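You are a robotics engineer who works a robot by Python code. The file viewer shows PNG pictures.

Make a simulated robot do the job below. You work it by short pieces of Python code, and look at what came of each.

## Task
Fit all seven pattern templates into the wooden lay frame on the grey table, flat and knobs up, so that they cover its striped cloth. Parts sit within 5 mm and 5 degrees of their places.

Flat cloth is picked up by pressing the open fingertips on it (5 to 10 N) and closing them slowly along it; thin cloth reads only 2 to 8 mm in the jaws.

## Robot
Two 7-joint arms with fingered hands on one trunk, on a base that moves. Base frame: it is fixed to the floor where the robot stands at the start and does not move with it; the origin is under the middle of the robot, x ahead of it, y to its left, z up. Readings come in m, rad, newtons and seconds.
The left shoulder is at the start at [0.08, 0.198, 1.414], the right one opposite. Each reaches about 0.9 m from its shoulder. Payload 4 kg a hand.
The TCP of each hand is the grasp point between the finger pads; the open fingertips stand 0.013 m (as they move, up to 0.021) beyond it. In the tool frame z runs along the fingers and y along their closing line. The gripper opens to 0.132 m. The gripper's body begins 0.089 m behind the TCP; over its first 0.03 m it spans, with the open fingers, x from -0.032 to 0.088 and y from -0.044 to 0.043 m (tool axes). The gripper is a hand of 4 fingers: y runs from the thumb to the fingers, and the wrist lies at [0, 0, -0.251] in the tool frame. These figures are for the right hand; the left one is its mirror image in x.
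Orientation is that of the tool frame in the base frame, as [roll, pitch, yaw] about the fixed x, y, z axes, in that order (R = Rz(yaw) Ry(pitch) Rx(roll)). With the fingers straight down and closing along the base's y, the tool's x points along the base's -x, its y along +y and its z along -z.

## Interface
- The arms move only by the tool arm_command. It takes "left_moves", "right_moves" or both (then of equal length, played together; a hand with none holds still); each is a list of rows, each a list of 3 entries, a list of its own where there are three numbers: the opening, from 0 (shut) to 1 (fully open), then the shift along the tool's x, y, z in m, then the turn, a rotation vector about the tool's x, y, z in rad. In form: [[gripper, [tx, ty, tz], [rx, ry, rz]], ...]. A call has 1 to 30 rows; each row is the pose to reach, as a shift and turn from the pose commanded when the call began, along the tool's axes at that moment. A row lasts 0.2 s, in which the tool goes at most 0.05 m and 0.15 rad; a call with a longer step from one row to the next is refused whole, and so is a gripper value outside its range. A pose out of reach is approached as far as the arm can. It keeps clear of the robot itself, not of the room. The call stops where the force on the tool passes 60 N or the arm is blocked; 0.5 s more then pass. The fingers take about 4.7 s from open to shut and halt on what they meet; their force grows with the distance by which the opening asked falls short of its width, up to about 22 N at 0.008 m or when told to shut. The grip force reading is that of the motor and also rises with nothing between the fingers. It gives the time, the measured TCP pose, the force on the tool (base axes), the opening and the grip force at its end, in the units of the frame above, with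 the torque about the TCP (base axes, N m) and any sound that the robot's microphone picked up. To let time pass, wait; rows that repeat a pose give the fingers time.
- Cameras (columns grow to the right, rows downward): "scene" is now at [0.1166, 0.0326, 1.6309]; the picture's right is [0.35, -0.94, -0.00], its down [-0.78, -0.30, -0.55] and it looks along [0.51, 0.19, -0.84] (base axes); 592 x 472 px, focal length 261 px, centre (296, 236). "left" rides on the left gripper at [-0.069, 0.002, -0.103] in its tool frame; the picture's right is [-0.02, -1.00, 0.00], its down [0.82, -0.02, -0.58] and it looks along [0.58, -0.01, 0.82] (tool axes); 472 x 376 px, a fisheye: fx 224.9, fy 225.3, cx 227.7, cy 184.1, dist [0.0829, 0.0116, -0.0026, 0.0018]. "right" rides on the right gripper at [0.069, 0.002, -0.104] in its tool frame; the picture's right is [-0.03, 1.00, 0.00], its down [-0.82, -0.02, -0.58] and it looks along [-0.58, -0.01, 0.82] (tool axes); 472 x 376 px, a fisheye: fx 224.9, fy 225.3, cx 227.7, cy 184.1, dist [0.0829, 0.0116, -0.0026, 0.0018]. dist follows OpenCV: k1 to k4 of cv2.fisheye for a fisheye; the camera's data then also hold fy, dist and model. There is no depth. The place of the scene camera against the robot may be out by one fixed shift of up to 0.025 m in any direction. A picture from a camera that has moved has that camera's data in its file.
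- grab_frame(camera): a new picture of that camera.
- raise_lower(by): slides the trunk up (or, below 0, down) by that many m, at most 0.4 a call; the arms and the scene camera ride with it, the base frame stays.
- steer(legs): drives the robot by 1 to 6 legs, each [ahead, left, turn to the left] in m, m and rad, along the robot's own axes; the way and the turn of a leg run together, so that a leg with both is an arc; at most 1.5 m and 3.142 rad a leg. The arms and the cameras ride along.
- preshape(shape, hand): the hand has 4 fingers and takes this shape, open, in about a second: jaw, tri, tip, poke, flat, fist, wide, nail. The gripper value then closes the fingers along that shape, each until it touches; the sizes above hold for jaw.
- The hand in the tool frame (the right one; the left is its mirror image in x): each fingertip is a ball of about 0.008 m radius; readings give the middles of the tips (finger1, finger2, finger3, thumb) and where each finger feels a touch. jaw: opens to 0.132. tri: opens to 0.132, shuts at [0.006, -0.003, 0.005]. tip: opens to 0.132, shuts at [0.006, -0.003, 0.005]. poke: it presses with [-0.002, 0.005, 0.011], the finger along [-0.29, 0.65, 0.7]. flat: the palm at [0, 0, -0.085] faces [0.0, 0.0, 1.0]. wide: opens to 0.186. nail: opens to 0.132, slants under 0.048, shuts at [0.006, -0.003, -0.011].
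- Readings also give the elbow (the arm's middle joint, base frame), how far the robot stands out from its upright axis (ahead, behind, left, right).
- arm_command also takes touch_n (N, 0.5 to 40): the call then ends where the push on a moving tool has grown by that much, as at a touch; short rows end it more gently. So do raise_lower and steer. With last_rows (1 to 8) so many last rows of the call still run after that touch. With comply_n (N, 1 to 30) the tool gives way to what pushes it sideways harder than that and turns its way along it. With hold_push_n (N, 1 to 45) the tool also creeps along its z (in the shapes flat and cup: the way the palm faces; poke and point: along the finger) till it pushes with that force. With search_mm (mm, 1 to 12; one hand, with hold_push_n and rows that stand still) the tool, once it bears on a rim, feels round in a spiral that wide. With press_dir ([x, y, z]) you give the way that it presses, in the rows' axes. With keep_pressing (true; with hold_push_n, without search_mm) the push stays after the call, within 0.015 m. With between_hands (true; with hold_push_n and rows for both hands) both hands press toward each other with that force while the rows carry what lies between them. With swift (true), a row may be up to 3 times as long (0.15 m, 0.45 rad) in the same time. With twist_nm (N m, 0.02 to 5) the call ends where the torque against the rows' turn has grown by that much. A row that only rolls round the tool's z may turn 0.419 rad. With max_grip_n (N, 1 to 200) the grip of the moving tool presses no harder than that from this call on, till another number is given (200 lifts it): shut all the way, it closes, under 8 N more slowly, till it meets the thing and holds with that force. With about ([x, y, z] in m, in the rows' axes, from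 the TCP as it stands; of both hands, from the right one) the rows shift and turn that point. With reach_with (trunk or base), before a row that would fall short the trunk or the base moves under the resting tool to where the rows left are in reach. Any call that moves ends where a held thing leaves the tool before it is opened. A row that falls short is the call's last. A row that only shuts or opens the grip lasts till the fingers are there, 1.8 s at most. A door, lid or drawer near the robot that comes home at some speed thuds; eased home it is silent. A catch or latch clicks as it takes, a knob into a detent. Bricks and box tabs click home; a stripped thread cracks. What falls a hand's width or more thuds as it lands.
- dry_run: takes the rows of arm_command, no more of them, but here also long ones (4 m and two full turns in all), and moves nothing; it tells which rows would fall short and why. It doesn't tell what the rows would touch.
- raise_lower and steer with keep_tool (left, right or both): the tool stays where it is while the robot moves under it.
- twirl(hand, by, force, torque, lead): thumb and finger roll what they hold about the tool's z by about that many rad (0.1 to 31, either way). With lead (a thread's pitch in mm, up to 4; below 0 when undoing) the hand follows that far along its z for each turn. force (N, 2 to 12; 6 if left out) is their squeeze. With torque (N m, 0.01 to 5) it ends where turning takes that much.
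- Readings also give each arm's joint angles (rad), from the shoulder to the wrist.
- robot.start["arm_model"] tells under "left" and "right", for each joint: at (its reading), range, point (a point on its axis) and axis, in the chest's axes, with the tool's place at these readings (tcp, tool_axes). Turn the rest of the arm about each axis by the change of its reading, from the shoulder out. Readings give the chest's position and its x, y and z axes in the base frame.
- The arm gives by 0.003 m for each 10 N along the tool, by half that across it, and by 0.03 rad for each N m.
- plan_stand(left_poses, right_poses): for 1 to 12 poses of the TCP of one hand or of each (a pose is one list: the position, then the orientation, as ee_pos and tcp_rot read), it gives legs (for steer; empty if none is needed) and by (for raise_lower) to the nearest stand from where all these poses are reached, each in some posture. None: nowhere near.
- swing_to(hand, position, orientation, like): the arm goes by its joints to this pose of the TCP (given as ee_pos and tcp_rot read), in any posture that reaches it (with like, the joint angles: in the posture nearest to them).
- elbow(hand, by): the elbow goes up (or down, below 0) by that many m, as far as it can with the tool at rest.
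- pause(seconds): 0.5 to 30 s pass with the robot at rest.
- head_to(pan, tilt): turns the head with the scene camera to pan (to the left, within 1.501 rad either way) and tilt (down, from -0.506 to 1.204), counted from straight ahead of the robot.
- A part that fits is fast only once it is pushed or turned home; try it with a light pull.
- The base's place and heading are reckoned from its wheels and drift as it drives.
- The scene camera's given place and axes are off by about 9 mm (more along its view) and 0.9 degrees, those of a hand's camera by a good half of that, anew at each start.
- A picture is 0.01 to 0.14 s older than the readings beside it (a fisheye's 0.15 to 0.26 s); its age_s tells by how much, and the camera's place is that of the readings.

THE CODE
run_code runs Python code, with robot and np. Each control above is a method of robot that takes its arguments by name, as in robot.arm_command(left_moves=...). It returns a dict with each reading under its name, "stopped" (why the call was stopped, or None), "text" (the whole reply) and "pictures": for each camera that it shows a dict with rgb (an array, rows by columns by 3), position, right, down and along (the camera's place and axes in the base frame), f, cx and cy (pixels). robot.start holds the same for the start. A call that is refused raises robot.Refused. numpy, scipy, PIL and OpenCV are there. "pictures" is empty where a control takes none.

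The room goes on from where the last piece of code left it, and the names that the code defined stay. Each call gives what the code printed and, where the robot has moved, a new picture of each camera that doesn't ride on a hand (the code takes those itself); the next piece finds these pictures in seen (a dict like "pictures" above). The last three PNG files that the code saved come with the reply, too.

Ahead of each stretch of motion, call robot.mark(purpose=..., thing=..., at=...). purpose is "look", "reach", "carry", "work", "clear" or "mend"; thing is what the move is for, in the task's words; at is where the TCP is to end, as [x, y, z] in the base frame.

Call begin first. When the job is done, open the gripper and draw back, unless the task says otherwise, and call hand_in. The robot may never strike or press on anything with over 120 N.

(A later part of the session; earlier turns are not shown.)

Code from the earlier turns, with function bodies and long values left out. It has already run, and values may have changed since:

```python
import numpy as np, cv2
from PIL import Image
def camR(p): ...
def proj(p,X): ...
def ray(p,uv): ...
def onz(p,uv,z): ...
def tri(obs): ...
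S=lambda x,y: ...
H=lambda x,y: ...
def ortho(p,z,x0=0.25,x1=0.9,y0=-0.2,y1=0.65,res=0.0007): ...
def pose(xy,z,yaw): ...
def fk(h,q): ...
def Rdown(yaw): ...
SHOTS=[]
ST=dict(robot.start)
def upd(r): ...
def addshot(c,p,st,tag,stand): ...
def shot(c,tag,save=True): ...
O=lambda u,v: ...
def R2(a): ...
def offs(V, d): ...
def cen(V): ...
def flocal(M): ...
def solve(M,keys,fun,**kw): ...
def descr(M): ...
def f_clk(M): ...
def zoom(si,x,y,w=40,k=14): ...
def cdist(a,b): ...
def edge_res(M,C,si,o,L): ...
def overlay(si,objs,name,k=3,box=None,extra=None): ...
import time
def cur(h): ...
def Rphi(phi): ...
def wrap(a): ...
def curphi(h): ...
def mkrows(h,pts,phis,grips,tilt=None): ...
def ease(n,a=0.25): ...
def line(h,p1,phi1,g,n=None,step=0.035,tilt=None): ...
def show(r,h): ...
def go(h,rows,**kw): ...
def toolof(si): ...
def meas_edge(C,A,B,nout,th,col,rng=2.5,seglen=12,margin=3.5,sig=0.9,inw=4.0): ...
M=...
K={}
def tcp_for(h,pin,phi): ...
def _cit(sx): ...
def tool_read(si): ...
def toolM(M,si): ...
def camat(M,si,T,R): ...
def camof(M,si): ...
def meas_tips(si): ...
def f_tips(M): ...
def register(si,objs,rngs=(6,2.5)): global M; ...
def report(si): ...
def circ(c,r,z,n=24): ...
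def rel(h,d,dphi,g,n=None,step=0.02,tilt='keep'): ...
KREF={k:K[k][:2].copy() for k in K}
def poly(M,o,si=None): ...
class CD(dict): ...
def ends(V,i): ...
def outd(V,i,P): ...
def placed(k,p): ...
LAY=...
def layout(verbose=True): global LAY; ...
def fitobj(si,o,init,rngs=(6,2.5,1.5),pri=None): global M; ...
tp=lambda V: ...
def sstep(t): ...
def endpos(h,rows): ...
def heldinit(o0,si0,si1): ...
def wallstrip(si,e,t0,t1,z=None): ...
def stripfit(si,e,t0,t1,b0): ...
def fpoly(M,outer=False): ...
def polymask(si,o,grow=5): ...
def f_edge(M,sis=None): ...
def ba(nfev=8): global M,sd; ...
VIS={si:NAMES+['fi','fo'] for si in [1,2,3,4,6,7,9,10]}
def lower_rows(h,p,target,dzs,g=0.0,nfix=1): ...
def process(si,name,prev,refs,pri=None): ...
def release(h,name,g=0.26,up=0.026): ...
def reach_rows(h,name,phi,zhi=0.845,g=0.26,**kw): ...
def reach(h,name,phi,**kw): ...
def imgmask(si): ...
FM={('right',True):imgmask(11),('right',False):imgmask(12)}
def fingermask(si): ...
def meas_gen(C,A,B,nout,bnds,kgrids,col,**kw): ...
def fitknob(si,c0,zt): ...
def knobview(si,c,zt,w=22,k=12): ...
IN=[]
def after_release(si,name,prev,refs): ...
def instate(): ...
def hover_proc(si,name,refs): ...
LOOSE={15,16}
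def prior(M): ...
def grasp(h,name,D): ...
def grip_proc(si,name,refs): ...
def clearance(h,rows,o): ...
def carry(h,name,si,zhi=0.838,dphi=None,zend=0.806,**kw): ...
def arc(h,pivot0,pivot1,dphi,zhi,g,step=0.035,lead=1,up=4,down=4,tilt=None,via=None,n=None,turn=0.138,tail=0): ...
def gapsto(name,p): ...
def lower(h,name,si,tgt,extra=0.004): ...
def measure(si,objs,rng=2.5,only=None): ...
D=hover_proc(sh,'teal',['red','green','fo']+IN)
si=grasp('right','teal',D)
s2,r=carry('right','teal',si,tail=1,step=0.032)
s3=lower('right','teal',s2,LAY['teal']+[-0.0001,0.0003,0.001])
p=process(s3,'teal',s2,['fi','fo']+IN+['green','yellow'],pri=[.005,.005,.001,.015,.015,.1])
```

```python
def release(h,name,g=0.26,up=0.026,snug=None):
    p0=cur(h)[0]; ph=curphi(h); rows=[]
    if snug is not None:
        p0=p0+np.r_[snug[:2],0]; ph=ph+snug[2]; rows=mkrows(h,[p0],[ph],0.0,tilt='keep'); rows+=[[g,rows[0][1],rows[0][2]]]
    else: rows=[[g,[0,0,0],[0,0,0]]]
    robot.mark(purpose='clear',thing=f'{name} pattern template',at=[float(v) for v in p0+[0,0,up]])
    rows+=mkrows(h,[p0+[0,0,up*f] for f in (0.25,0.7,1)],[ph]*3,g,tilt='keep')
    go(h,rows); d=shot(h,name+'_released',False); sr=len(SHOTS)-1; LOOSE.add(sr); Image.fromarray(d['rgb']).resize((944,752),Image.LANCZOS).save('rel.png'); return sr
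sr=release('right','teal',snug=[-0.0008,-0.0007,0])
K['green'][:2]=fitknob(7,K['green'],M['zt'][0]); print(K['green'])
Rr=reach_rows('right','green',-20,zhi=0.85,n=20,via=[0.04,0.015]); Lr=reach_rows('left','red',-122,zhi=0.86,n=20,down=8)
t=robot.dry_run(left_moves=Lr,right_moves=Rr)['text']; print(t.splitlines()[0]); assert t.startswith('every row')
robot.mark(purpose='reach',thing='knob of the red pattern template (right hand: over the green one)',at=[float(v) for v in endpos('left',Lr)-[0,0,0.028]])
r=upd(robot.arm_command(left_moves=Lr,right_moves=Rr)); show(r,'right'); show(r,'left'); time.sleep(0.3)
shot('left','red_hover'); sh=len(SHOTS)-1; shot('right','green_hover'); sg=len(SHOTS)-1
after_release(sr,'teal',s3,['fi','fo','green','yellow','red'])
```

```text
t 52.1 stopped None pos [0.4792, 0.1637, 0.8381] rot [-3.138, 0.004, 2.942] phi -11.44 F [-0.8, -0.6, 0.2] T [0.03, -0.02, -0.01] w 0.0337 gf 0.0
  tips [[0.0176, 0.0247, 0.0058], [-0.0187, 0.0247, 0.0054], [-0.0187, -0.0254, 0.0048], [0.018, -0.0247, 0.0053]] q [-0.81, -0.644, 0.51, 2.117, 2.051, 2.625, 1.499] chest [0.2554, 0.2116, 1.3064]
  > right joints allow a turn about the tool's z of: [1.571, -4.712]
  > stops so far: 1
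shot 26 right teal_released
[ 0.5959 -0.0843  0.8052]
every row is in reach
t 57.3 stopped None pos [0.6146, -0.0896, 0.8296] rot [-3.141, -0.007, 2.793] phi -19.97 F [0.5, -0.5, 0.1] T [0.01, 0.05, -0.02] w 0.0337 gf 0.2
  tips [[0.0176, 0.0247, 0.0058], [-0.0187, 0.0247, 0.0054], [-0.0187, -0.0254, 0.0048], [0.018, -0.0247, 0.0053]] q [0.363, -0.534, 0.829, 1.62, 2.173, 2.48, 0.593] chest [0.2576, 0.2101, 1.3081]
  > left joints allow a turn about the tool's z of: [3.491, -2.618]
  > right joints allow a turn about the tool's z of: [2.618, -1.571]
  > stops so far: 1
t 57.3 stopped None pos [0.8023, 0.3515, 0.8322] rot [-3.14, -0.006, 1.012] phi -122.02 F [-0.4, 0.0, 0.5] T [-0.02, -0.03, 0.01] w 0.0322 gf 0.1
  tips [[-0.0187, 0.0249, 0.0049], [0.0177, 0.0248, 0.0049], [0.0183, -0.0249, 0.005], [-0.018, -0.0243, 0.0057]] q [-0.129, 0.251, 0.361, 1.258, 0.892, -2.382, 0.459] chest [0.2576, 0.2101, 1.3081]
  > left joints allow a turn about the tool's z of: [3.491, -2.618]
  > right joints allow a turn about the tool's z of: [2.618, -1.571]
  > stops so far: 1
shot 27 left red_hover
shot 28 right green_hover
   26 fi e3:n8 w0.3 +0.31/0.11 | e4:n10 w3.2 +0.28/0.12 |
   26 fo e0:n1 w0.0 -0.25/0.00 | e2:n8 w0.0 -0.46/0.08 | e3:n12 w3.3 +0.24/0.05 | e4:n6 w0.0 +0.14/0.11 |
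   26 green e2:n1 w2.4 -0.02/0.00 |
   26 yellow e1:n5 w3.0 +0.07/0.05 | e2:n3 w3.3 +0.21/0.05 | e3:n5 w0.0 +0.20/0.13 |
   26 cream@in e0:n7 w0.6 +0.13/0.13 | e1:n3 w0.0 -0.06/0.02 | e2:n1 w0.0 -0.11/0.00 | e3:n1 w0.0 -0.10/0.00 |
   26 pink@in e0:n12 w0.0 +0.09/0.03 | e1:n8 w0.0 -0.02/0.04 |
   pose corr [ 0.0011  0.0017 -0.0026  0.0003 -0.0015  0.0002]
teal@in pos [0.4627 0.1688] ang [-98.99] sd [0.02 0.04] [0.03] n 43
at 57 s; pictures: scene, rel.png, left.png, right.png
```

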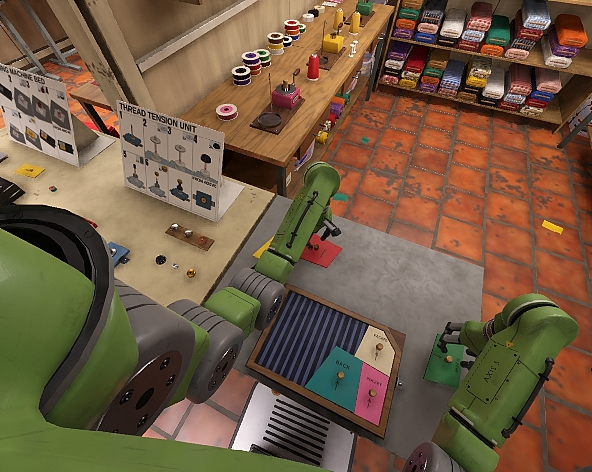

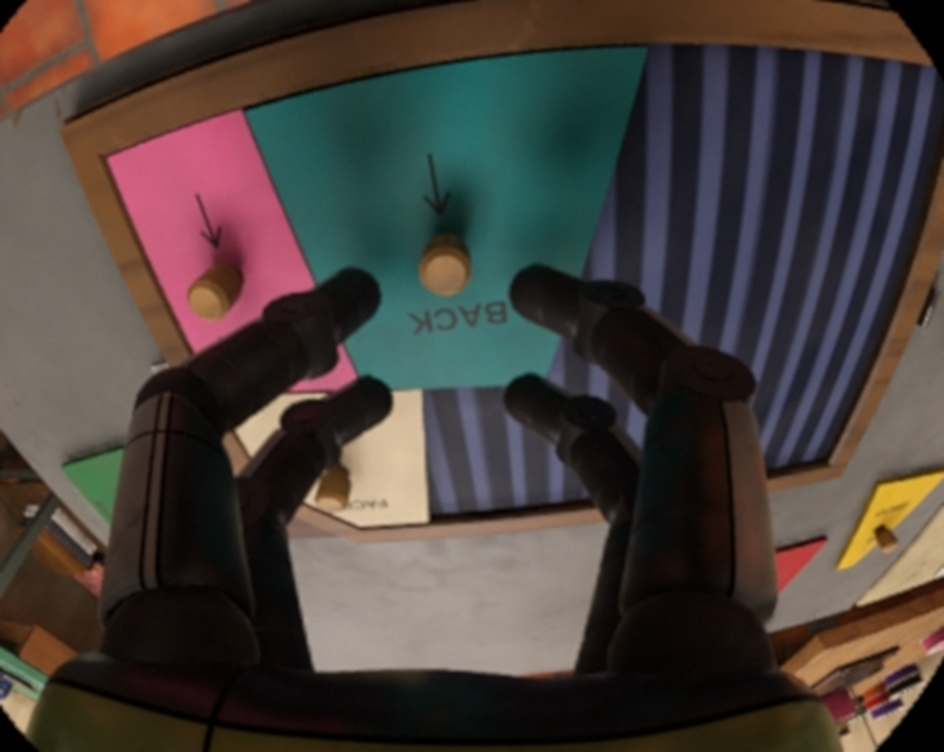

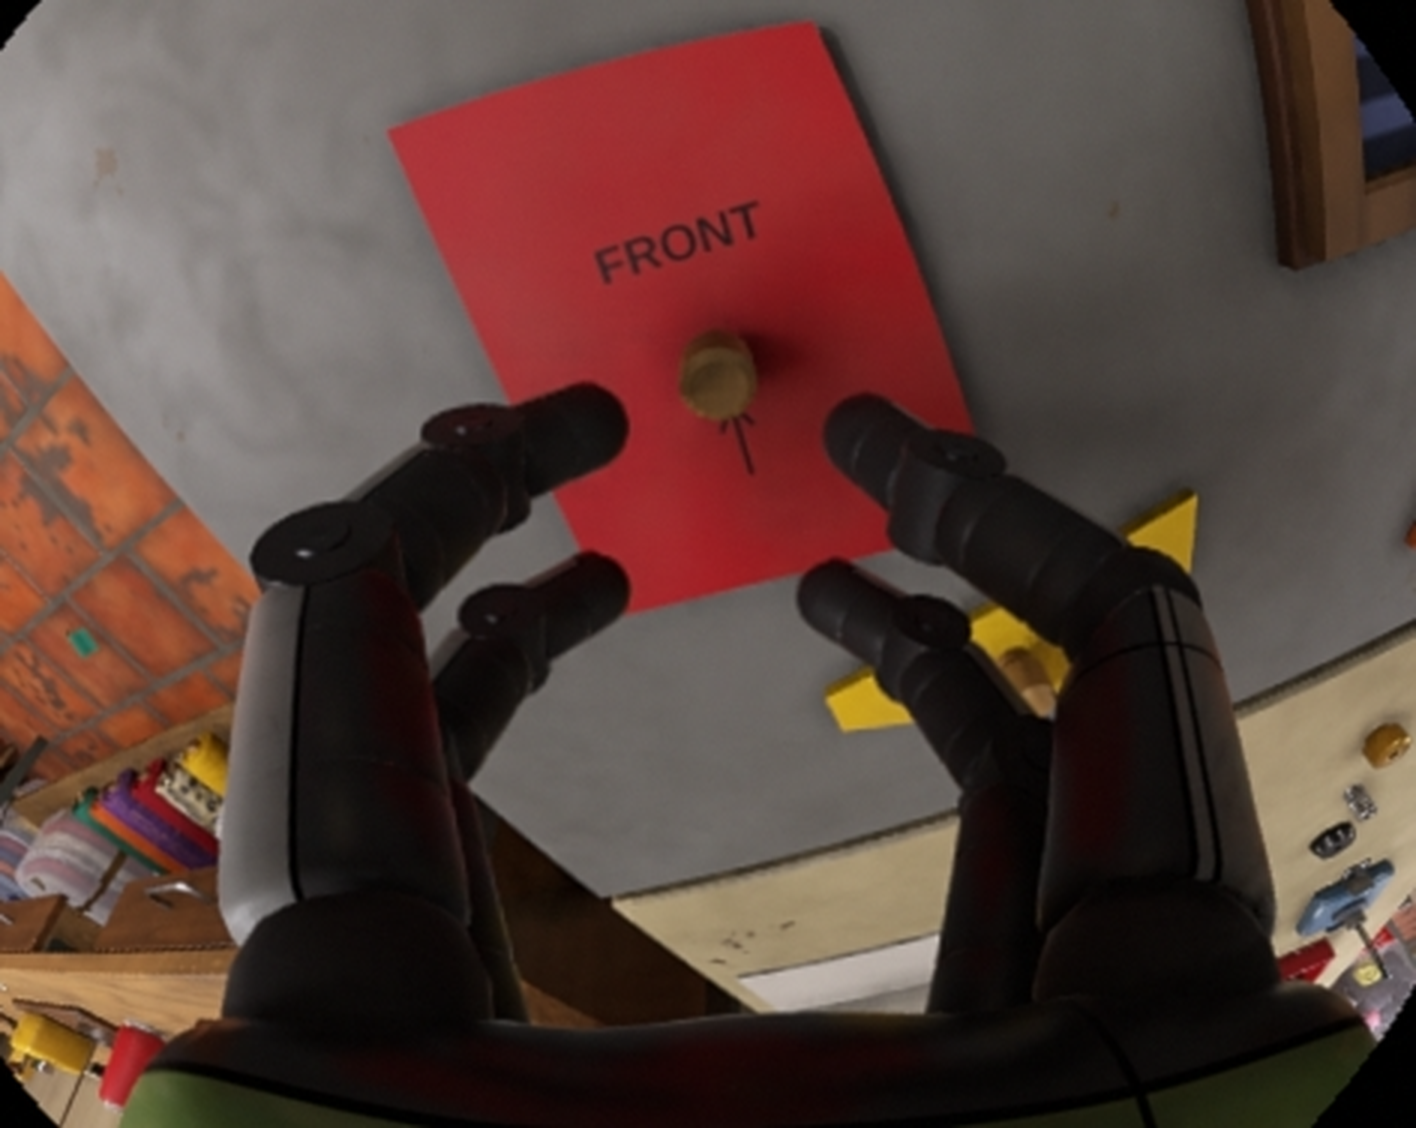

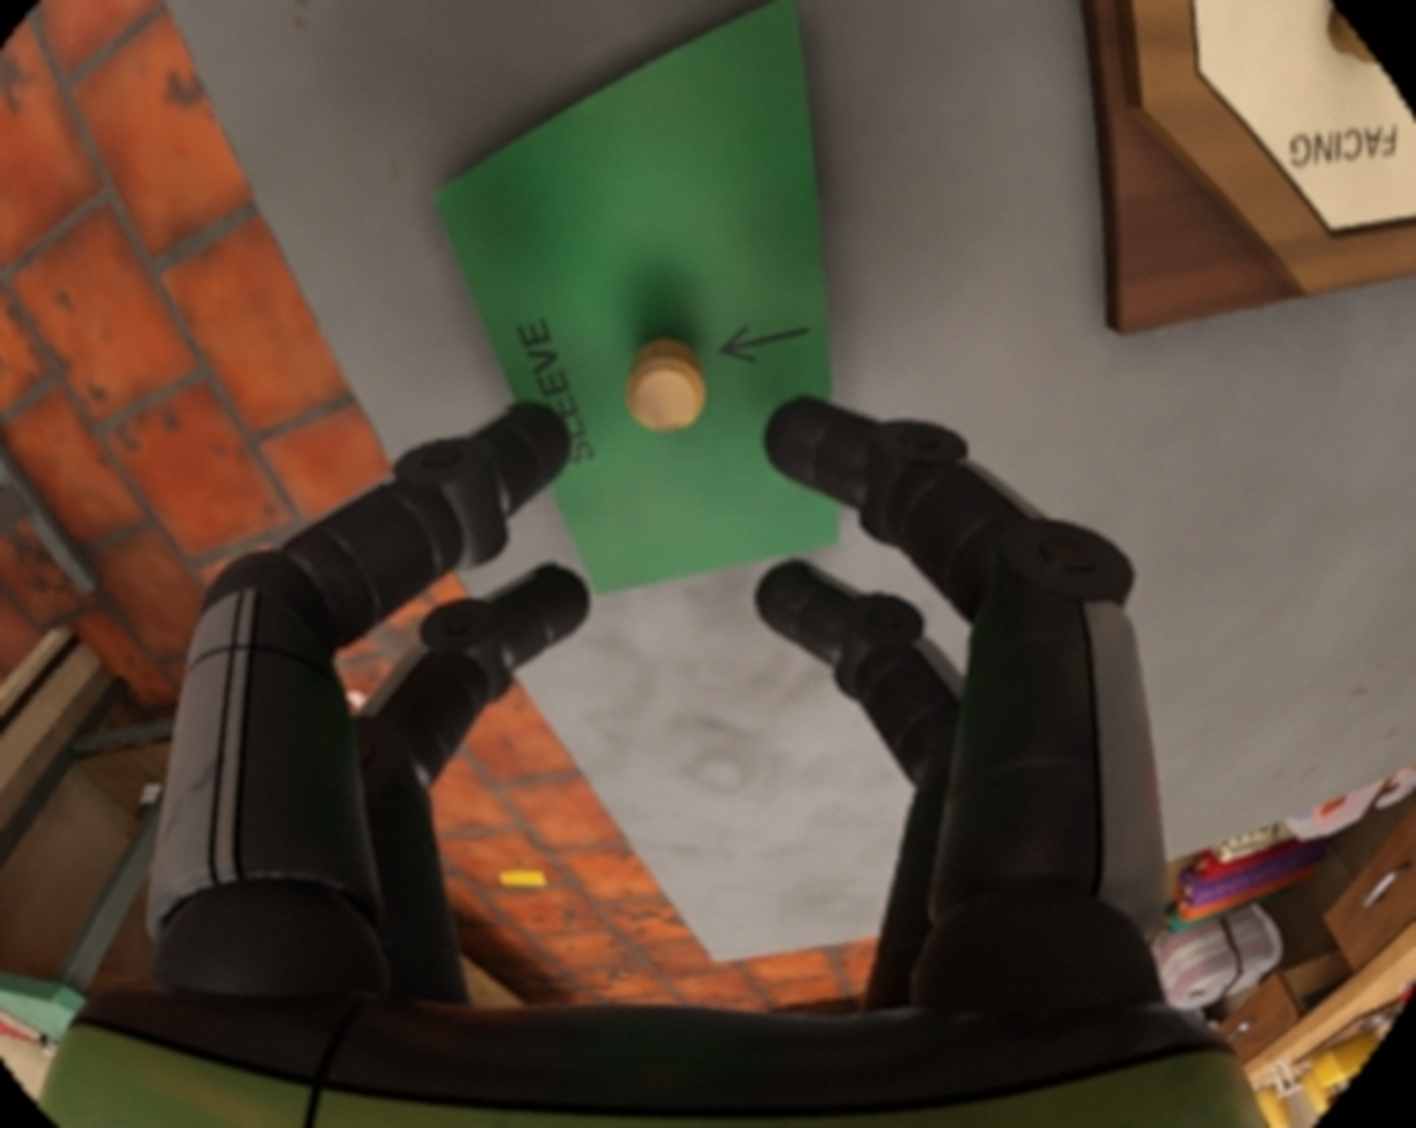

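```python
FM[('left',True)]=imgmask(27)
DG=hover_proc(28,'green',['fo','cream@in']); Image.open('knob.png').save('knob_g.png')
D=hover_proc(27,'red',['yellow','fo','fi']); overlay(27,VIS[27],'a.png'); descr(M); layout()
```

```text
28 green e1:n8 w0.0 +0.05/0.07 | e2:n14 w0.0 +0.01/0.11 | e3:n15 w0.0 +0.07/0.21 |
   28 fo e0:n2 w0.2 -0.57/0.12 | e1:n6 w3.3 +0.36/0.15 | e2:n2 w16.9 +0.26/0.02 |
   28 cream@in e1:n2 w0.0 -0.03/0.02 | e2:n8 w4.0 -0.03/0.09 | e3:n2 w5.8 -0.07/0.03 |
   pose corr [-0.0001 -0.0003 -0.0007  0.0013 -0.0001 -0.0016]
BA rms 0.633 2578 tips 0.52
   fpose [ 0.512   0.2114 -0.0696] [0.0002 0.0002 0.001 ]
   fdim [0.2121 0.3222 0.0413 0.0413 0.0151] [0.0002 0.0003 0.0002 0.0002 0.0001]
   zt [0.7855] [0.0004]
   zf [0.7945] [0.0004]
   zp [0.7933] [0.0004]
   c_left [-0.0063  0.      0.0002  0.0001 -0.0038 -0.009 ] [0.0003 0.0003 0.0005 0.0017 0.0014 0.0013]
   c_right [ 0.0023 -0.0013 -0.002  -0.0001  0.005  -0.0067] [0.0001 0.0002 0.0004 0.0006 0.0007 0.0008]
BA rms 0.633 2578 tips 0.52
   fpose [ 0.512   0.2114 -0.0696] [0.0002 0.0002 0.001 ]
   fdim [0.2121 0.3222 0.0413 0.0413 0.0151] [0.0002 0.0003 0.0002 0.0002 0.0001]
   zt [0.7855] [0.0004]
   zf [0.7945] [0.0004]
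   zp [0.7933] [0.0004]
   c_left [-0.0063  0.      0.0002  0.0001 -0.0038 -0.0091] [0.0003 0.0003 0.0005 0.0017 0.0014 0.0013]
   c_right [ 0.0023 -0.0013 -0.002  -0.0001  0.005  -0.0067] [0.0001 0.0002 0.0004 0.0006 0.0007 0.0008]
   28 green e1:n8 w0.0 +0.03/0.09 | e2:n14 w0.0 +0.01/0.10 | e3:n15 w0.0 +0.05/0.19 |
   28 fo e0:n2 w0.3 -0.52/0.13 | e1:n6 w3.3 +0.17/0.14 | e2:n2 w16.8 -0.05/0.07 |
   28 cream@in e1:n2 w0.0 +0.00/0.05 | e2:n8 w4.0 -0.00/0.11 | e3:n2 w5.8 -0.01/0.03 |
   pose corr [ 0.     -0.0001 -0.0005  0.0008 -0.     -0.0011]
knob [ 0.5962 -0.0838] was [ 0.5959 -0.0843  0.8052]
   cream@in off mm [-0.47 -0.15] deg 0.31
   pink@in off mm [0.12 0.53] deg 0.26
   teal@in off mm [ 0.53 -0.01] deg 0.13
descent [-0.0012 -0.0003 -0.0258] gaps [0.8735 1.8883]
   27 red e0:n12 w0.0 +0.11/0.13 | e1:n17 w0.0 -0.06/0.08 | e2:n17 w0.0 +0.06/0.06 | e3:n6 w0.0 -0.28/0.04 |
   27 yellow e1:n3 w4.8 +0.05/0.00 | e2:n2 w0.0 +0.04/0.07 |
   27 fo e0:n5 w17.4 -0.52/0.06 |
   27 fi e4:n1 w2.3 +0.78/0.00 |
   pose corr [ 0.0002  0.0004 -0.0004  0.0041 -0.0069 -0.0017]
BA rms 0.63 2682 tips 0.51
   fpose [ 0.5118  0.2112 -0.0692] [0.0002 0.0002 0.001 ]
   fdim [0.212  0.322  0.0412 0.0413 0.0151] [0.0002 0.0003 0.0002 0.0002 0.0001]
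   zt [0.7856] [0.0004]
   zf [0.7946] [0.0004]
   zp [0.7934] [0.0004]
   c_left [-0.0061 -0.0002  0.0004 -0.0017 -0.0045 -0.0091] [0.0003 0.0003 0.0004 0.0015 0.0013 0.0012]
   c_right [ 0.0022 -0.0013 -0.0021  0.      0.0052 -0.0069] [0.0001 0.0002 0.0004 0.0006 0.0007 0.0008]
BA rms 0.63 2682 tips 0.51
   fpose [ 0.5118  0.2112 -0.0691] [0.0002 0.0002 0.001 ]
   fdim [0.212  0.322  0.0412 0.0413 0.0151] [0.0002 0.0003 0.0002 0.0002 0.0001]
   zt [0.7856] [0.0004]
   zf [0.7946] [0.0004]
   zp [0.7934] [0.0004]
   c_left [-0.0061 -0.0001  0.0003 -0.0015 -0.0046 -0.0092] [0.0003 0.0003 0.0004 0.0015 0.0013 0.0012]
   c_right [ 0.0022 -0.0013 -0.0021  0.      0.0052 -0.0069] [0.0001 0.0002 0.0004 0.0006 0.0007 0.0008]
   27 red e0:n12 w0.0 +0.01/0.06 | e1:n17 w0.0 -0.02/0.06 | e2:n17 w0.0 -0.00/0.04 | e3:n6 w0.0 -0.05/0.06 |
   27 yellow e1:n3 w4.8 +0.03/0.04 | e2:n2 w0.0 -0.03/0.08 |
   27 fo e0:n5 w17.4 -0.52/0.06 |
   27 fi e4:n1 w2.2 +0.47/0.00 |
   pose corr [ 0.0002  0.0003 -0.0004  0.0006 -0.0034 -0.0008]
knob [0.793  0.3368] was [0.7929 0.3378 0.8052]
   cream@in off mm [-0.42 -0.18] deg 0.31
   pink@in off mm [0.03 0.45] deg 0.25
   teal@in off mm [ 0.5  -0.01] deg 0.11
descent [ 0.0004 -0.0004 -0.0287] gaps [0.9196 1.7789]
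red cen [0.7941 0.3397] sides [138.7  89.3 132.4 113.8] ang [ 90.1  84.3 106.5  79.1]
pink cen [0.8762 0.1486] sides [106.9  56.8 114.3  68.9] ang [95.6 90.  95.9 78.5]
cream cen [0.7425 0.1265] sides [92.4 39.3 56.  61.3 94.5] ang [ 86.4  99.7 134.6 135.2  84.1]
teal cen [ 0.7996 -0.0545] sides [114.  125.2 127.7  74.4] ang [102.   84.2  71.9 101.9]
green cen [ 0.5938 -0.0824] sides [ 68.9 110.5  83.8 128.9] ang [ 95.7  90.1 102.1  72.1]
yellow cen [0.7427 0.4743] sides [ 18.4 134.   83.9 132. ] ang [100.6 107.9  73.6  77.9]
orange cen [0.518  0.4964] sides [ 92.3  94.7  83.5 126.5] ang [ 80.8  93.5 107.9  77.8]
gaps wall, between [0.9196 1.7789] [0.2057 0.2406]
[[0.9, 1.0], [0.8, 0.7], [0.9, 1.1], [1.3, 1.0], [0.5, 0.5], [1.3, 1.1], [0.9, 1.0], [1.2, 1.1], [1.5, 1.1], [-1.4, 0.9], [1.2, 1.5], [0.8, 1.0]]
[[1.8, 1.8], [1.7, 1.9], [1.9, 1.7], [2.0, 1.7], [1.8, 1.7]]
[[0.7, 0.7], [1.0, 1.0], [0.9, 0.8], [1.4, 1.3], [-0.2, -0.4], [1.1, 1.4], [1.2, 1.0]]
red [0.4824 0.3229] 98.68
pink [0.4534 0.0863] -78.86
cream [0.5623 0.0904] 97.4
teal [0.462  0.1686] -99.1
green [0.5864 0.3074] 91.9
yellow [0.4723 0.2461] -180.54
orange [0.5732 0.1892] -76.55
at 57 s; pictures: knob_g.png, knob.png, a.png
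```

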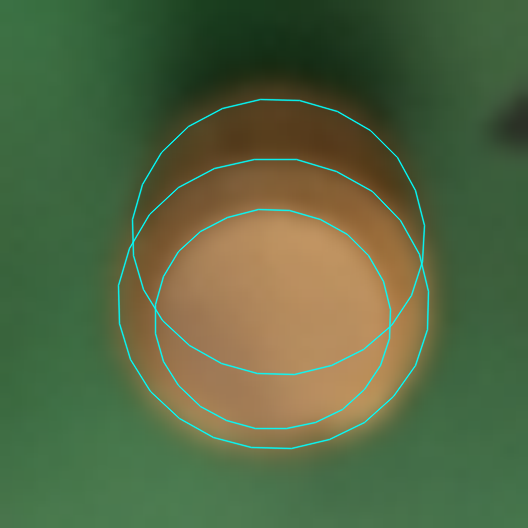

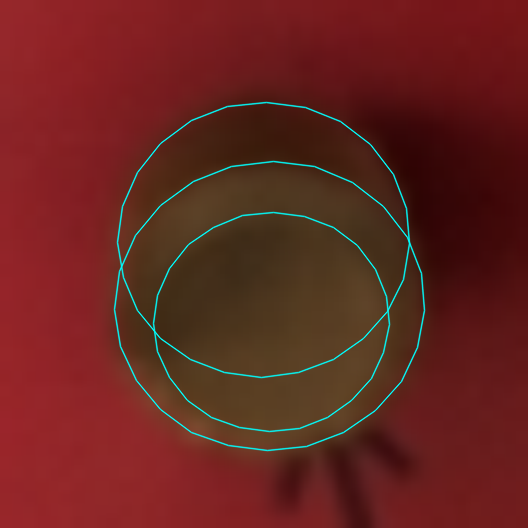

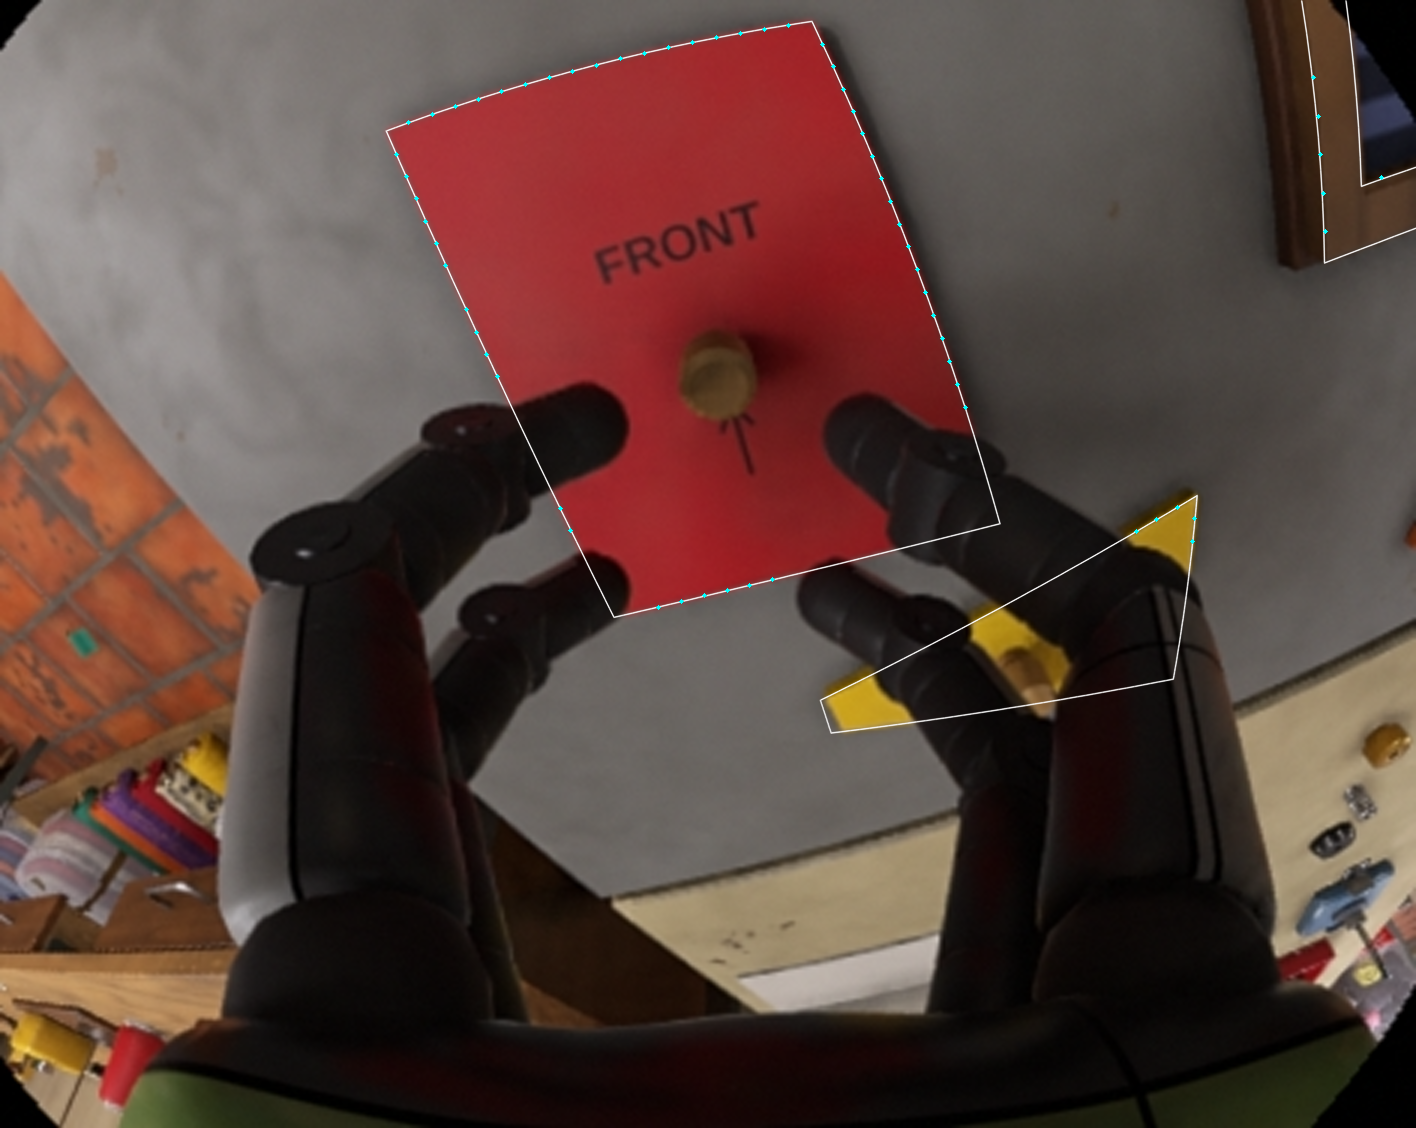

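```python
M['V_yellow'][1]=onz(camof(M,27),H(825,697),M['zt'][0])[:2]; M['V_yellow'][0]=onz(camof(M,27),H(843,731),M['zt'][0])[:2]; layout()
si=grasp('left','red',D); FM[('left',False)]=imgmask(si); p=grip_proc(si,'red',['yellow','fo','fi']); print(ST['right_ee_pos'])
```

```text
gaps wall, between [1.6528 1.0643] [0.2056 0.2406]
[[1.6, 1.7], [1.6, 1.5], [1.7, 1.8], [1.9, 1.6], [1.4, 1.4], [2.0, 1.8], [1.7, 1.7], [1.7, 1.6], [1.8, 1.5], [1.5, 1.6], [1.5, 1.8], [1.6, 1.7]]
[[1.1, 1.1], [1.0, 1.2], [1.1, 1.0], [1.2, 1.0], [1.2, 0.9]]
[[0.4, 0.5], [0.6, 0.6], [0.5, 0.4], [0.5, 0.5], [0.6, 0.3], [0.4, 0.7], [0.6, 0.4]]
red [0.4826 0.3222] 98.7
pink [0.4539 0.087 ] -78.83
cream [0.5618 0.0911] 97.44
teal [0.4624 0.1685] -99.11
green [0.5856 0.3067] 91.93
yellow [0.4711 0.2456] -180.43
orange [0.5725 0.1892] -76.52
t 60.3 stopped None pos [0.8025, 0.351, 0.8043] rot [-3.14, -0.006, 1.012] phi -122.02 F [0.0, -0.3, 0.5] T [0.0, 0.0, 0.01] w 0.0102 gf 12.3
  tips [[-0.0178, 0.0133, 0.0036], [0.018, 0.0052, 0.0042], [0.0178, -0.0049, 0.0038], [-0.018, -0.0132, 0.0047]] q [-0.131, 0.269, 0.293, 1.232, 0.803, -2.25, 0.37] chest [0.2574, 0.2102, 1.3081]
  > left_touch: [[-0.0193, 0.0078, 0.0041], -, -, [-0.0176, -0.0082, 0.0038]]
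  > left joints allow a turn about the tool's z of: [3.316, -2.793]
  > stops so far: 1
shot 29 left red_grip
   29 yellow e1:n3 w5.8 +0.02/0.04 | e2:n6 w0.0 +0.02/0.05 |
   pose corr [ 0.0006  0.     -0.0004 -0.0003 -0.0003 -0.0004]
red@29 pos [0.7926 0.3364 0.7868] ang [-0.63  0.   -1.91] sd [0.04 0.03 0.05] [0.05 0.13 0.03] n 54
knob in tool [-0.0179 -0.0004  0.0174]
[0.6142, -0.0892, 0.8299]
at 60 s; pictures: scene, left.png
```

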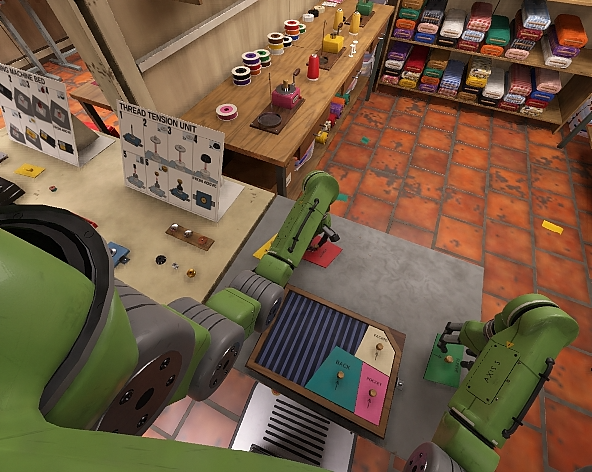

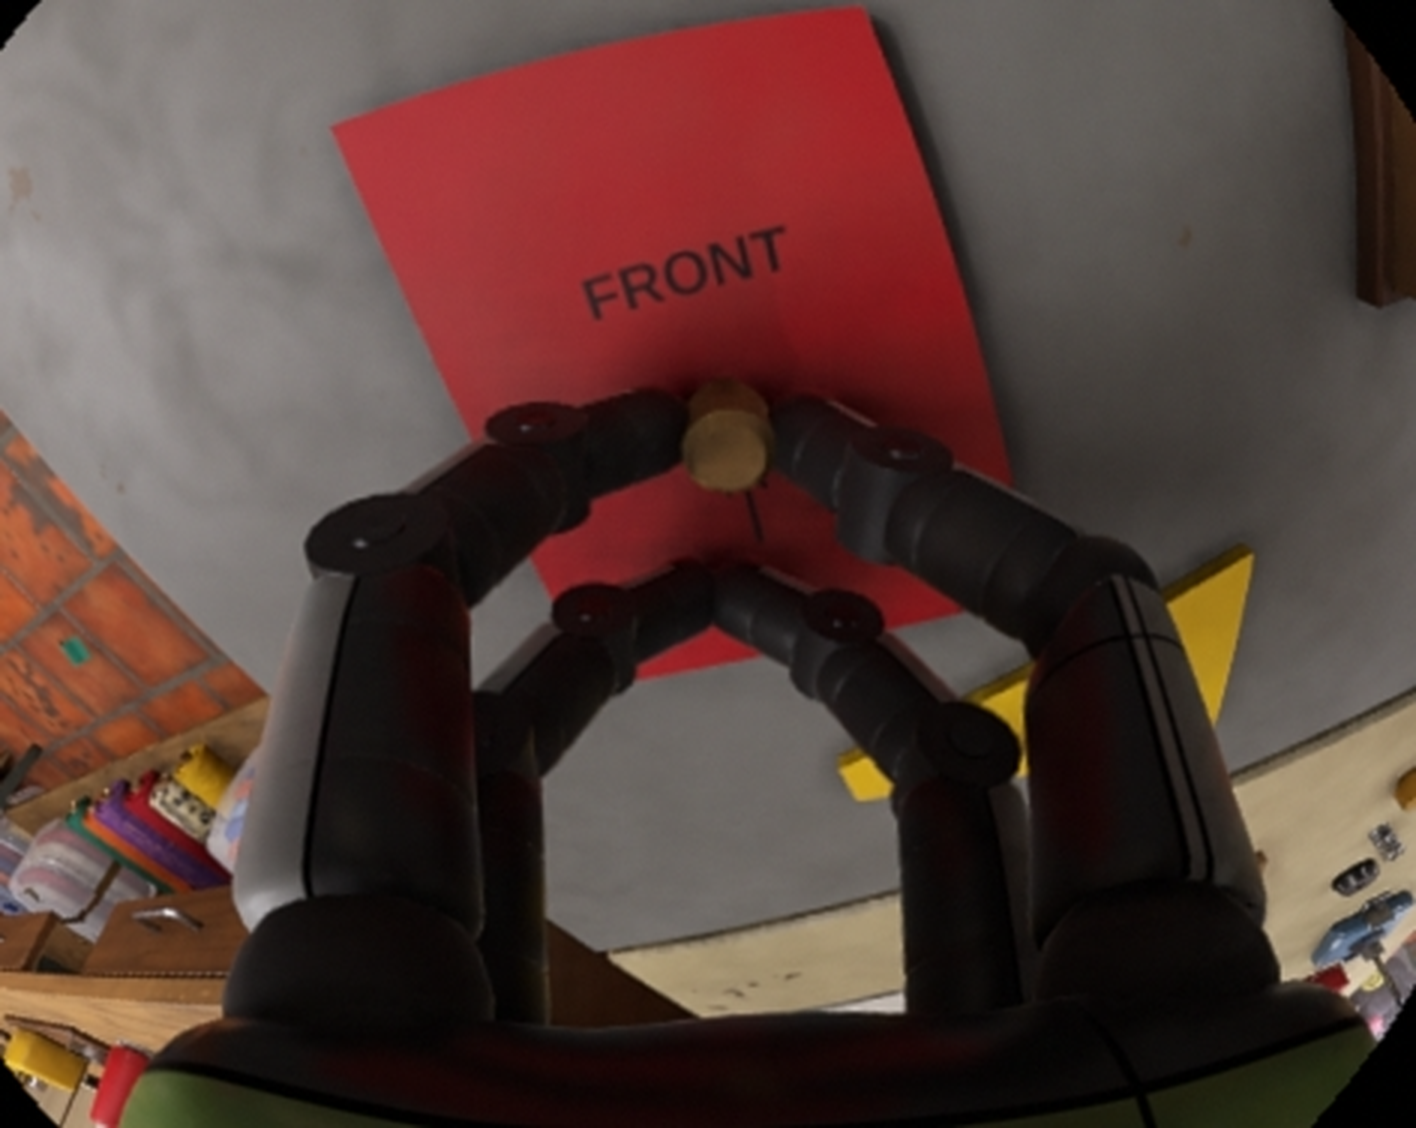

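```python
s2,r=carry('left','red',si,zhi=0.826,tail=0,step=0.03)
SHOTS[s2]['inframe']=list(IN); process(s2,'red',si,['fi','fo']+IN+['orange'],pri=[.005,.005,.001,.02,.02,.1]);
```

```text
17 every row is in reach clearance (0.047, 'yellow', np.float64(0.0))
t 64.8 stopped None pos [0.4664, 0.3299, 0.8233] rot [-3.139, 0.002, 2.77] phi -21.29 F [0.4, -0.2, -1.2] T [0.0, 0.0, 0.02] w 0.0095 gf 11.7
  tips [[-0.0178, 0.0133, 0.0036], [0.018, 0.0052, 0.0042], [0.0178, -0.0049, 0.0038], [-0.018, -0.0122, 0.0052]] q [-0.539, -1.04, 0.789, 2.037, 0.799, -2.234, 2.531] chest [0.255, 0.2107, 1.3023]
  > left_touch: [[-0.0189, 0.0074, 0.0035], -, -, [-0.0185, -0.0084, 0.0037]]
  > left joints allow a turn about the tool's z of: [5.585, -0.524]
  > stops so far: 1
shot 30 left red_over
red@30 pos [0.4836 0.3236 0.8068] ang [ 0.82 -1.58 98.04] sd [0.02 0.04 0.05] [0.14 0.05 0.03] n 55
   30 red@30 e0:n14 w0.0 -1.13/0.09 | e1:n18 w0.0 -0.28/0.07 | e2:n19 w0.0 +0.35/0.05 | e3:n4 w0.0 -0.63/0.08 |
   30 fi e4:n2 w2.8 +0.18/0.18 |
   30 fo e3:n6 w0.0 +0.17/0.43 | e4:n12 w0.0 +0.24/0.12 |
   30 teal@in e1:n7 w0.0 +0.03/0.23 | e2:n21 w5.7 -0.00/0.08 |
   30 orange e0:n6 w2.2 +0.03/0.08 | e1:n13 w4.7 +0.14/0.06 | e2:n6 w0.0 -0.11/0.09 | e3:n7 w0.0 +0.08/0.06 |
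   pose corr [-0.0001 -0.0005 -0.0007  0.0008 -0.0007  0.0011]
red@30 pos [0.4835 0.3232 0.8061] ang [ 0.89 -1.62 98.1 ] sd [0.02 0.04 0.04] [0.14 0.05 0.03] n 55
off target mm [0.89 1.02] deg -0.6 knob in tool [-0.018  -0.0002  0.0176]
at 65 s; pictures: scene, left_fit.png
```

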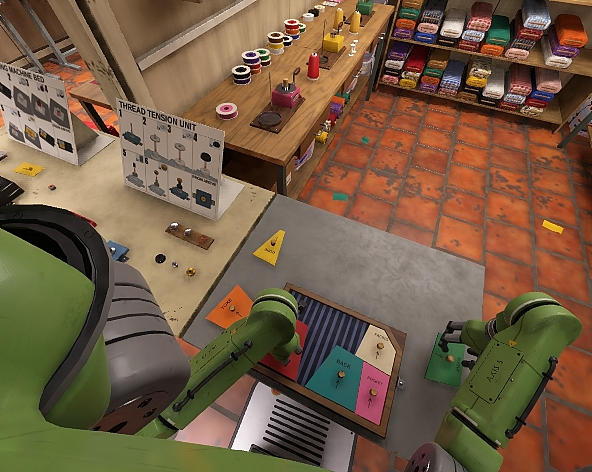

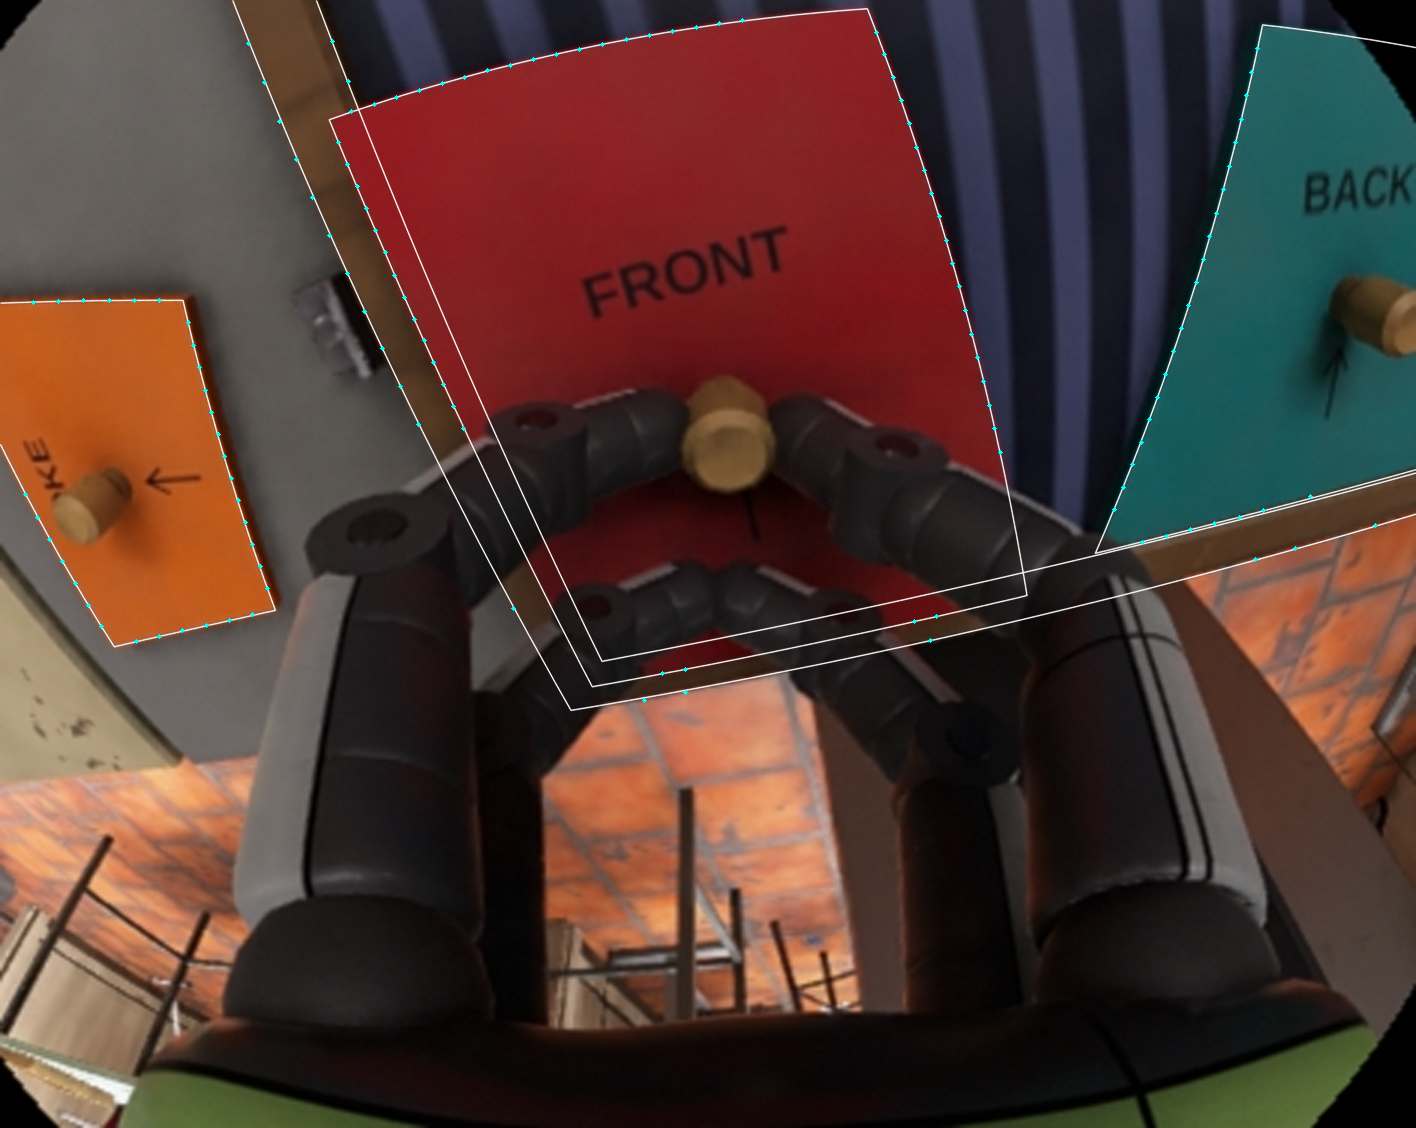

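```python
s3=lower('left','red',s2,LAY['red']+[-0.0002,0.0006,0],extra=0.005)
p=process(s3,'red',s2,['fi','fo']+IN+['orange'],pri=[.005,.005,.001,.03,.03,.1]); print(gapsto('red',p[[0,1,5]]))
Image.fromarray(SHOTS[s3]['rgb']).resize((944,752),Image.LANCZOS).save('left_fit.png')
```

```text
gaps at aim {'wall3': [1.3, 1.5], 'wall4': [1.0, 1.1]} dz 0.012708458248984145
correction mm [-1.09 -0.42] deg 0.6
t 67.0 stopped stopped in row 9 (left hand): the force on the tool changed by as much as was asked; the commanded pose now lies on the row's line, as far along as the tool got pos [0.4651, 0.3298, 0.812] rot [-3.139, 0.0, 2.779] phi -20.78 F [-0.2, 0.3, 1.2] T [-0.01, -0.03, -0.01] w 0.0091 gf 12.2
  tips [[-0.0178, 0.0133, 0.0036], [0.018, 0.0052, 0.0042], [0.0178, -0.0049, 0.0038], [-0.0188, -0.013, 0.004]] q [-0.546, -1.021, 0.756, 2.018, 0.764, -2.178, 2.512] chest [0.2549, 0.2107, 1.3023]
  > left_touch: [[-0.0189, 0.0077, 0.0051], -, -, [-0.0179, -0.0079, 0.0041]]
  > left joints allow a turn about the tool's z of: [5.585, -0.524]
  > stops so far: 1
  > stopped in row 9 (left hand): the force on the tool changed by as much as was asked; the commanded pose now lies on the row's line, as far along as the tool got
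shot 31 left red_down
red@31 pos [0.4819 0.3226 0.794 ] ang [ 0.1  -0.25 98.33] sd [0.02 0.04 0.05] [0.14 0.05 0.03] n 58
   31 red@31 e0:n14 w0.0 -0.65/0.09 | e1:n19 w0.0 +2.19/0.09 | e2:n20 w0.0 -0.37/0.07 | e3:n5 w0.0 -2.40/0.07 |
   31 fi e4:n2 w3.3 +0.25/0.05 |
   31 fo e3:n8 w0.0 -0.00/0.19 | e4:n10 w0.0 +0.32/0.15 |
   31 teal@in e1:n10 w0.0 +0.05/0.28 | e2:n22 w6.4 -0.00/0.08 |
   31 orange e0:n5 w2.6 +0.06/0.11 | e1:n13 w5.3 +0.15/0.04 | e2:n6 w0.0 -0.06/0.08 | e3:n5 w0.0 +0.14/0.12 |
   pose corr [ 0.0012 -0.     -0.0012  0.0006 -0.0017  0.0004]
red@31 pos [0.4831 0.3226 0.7928] ang [ 0.14 -0.34 98.35] sd [0.02 0.04 0.05] [0.13 0.05 0.03] n 58
off target mm [0.54 0.39] deg -0.35 knob in tool [-0.0177 -0.0003  0.0176]
{'wall3': [1.6, 2.6], 'wall4': [0.7, 1.7]}
at 67 s; pictures: scene, left_fit.png
```

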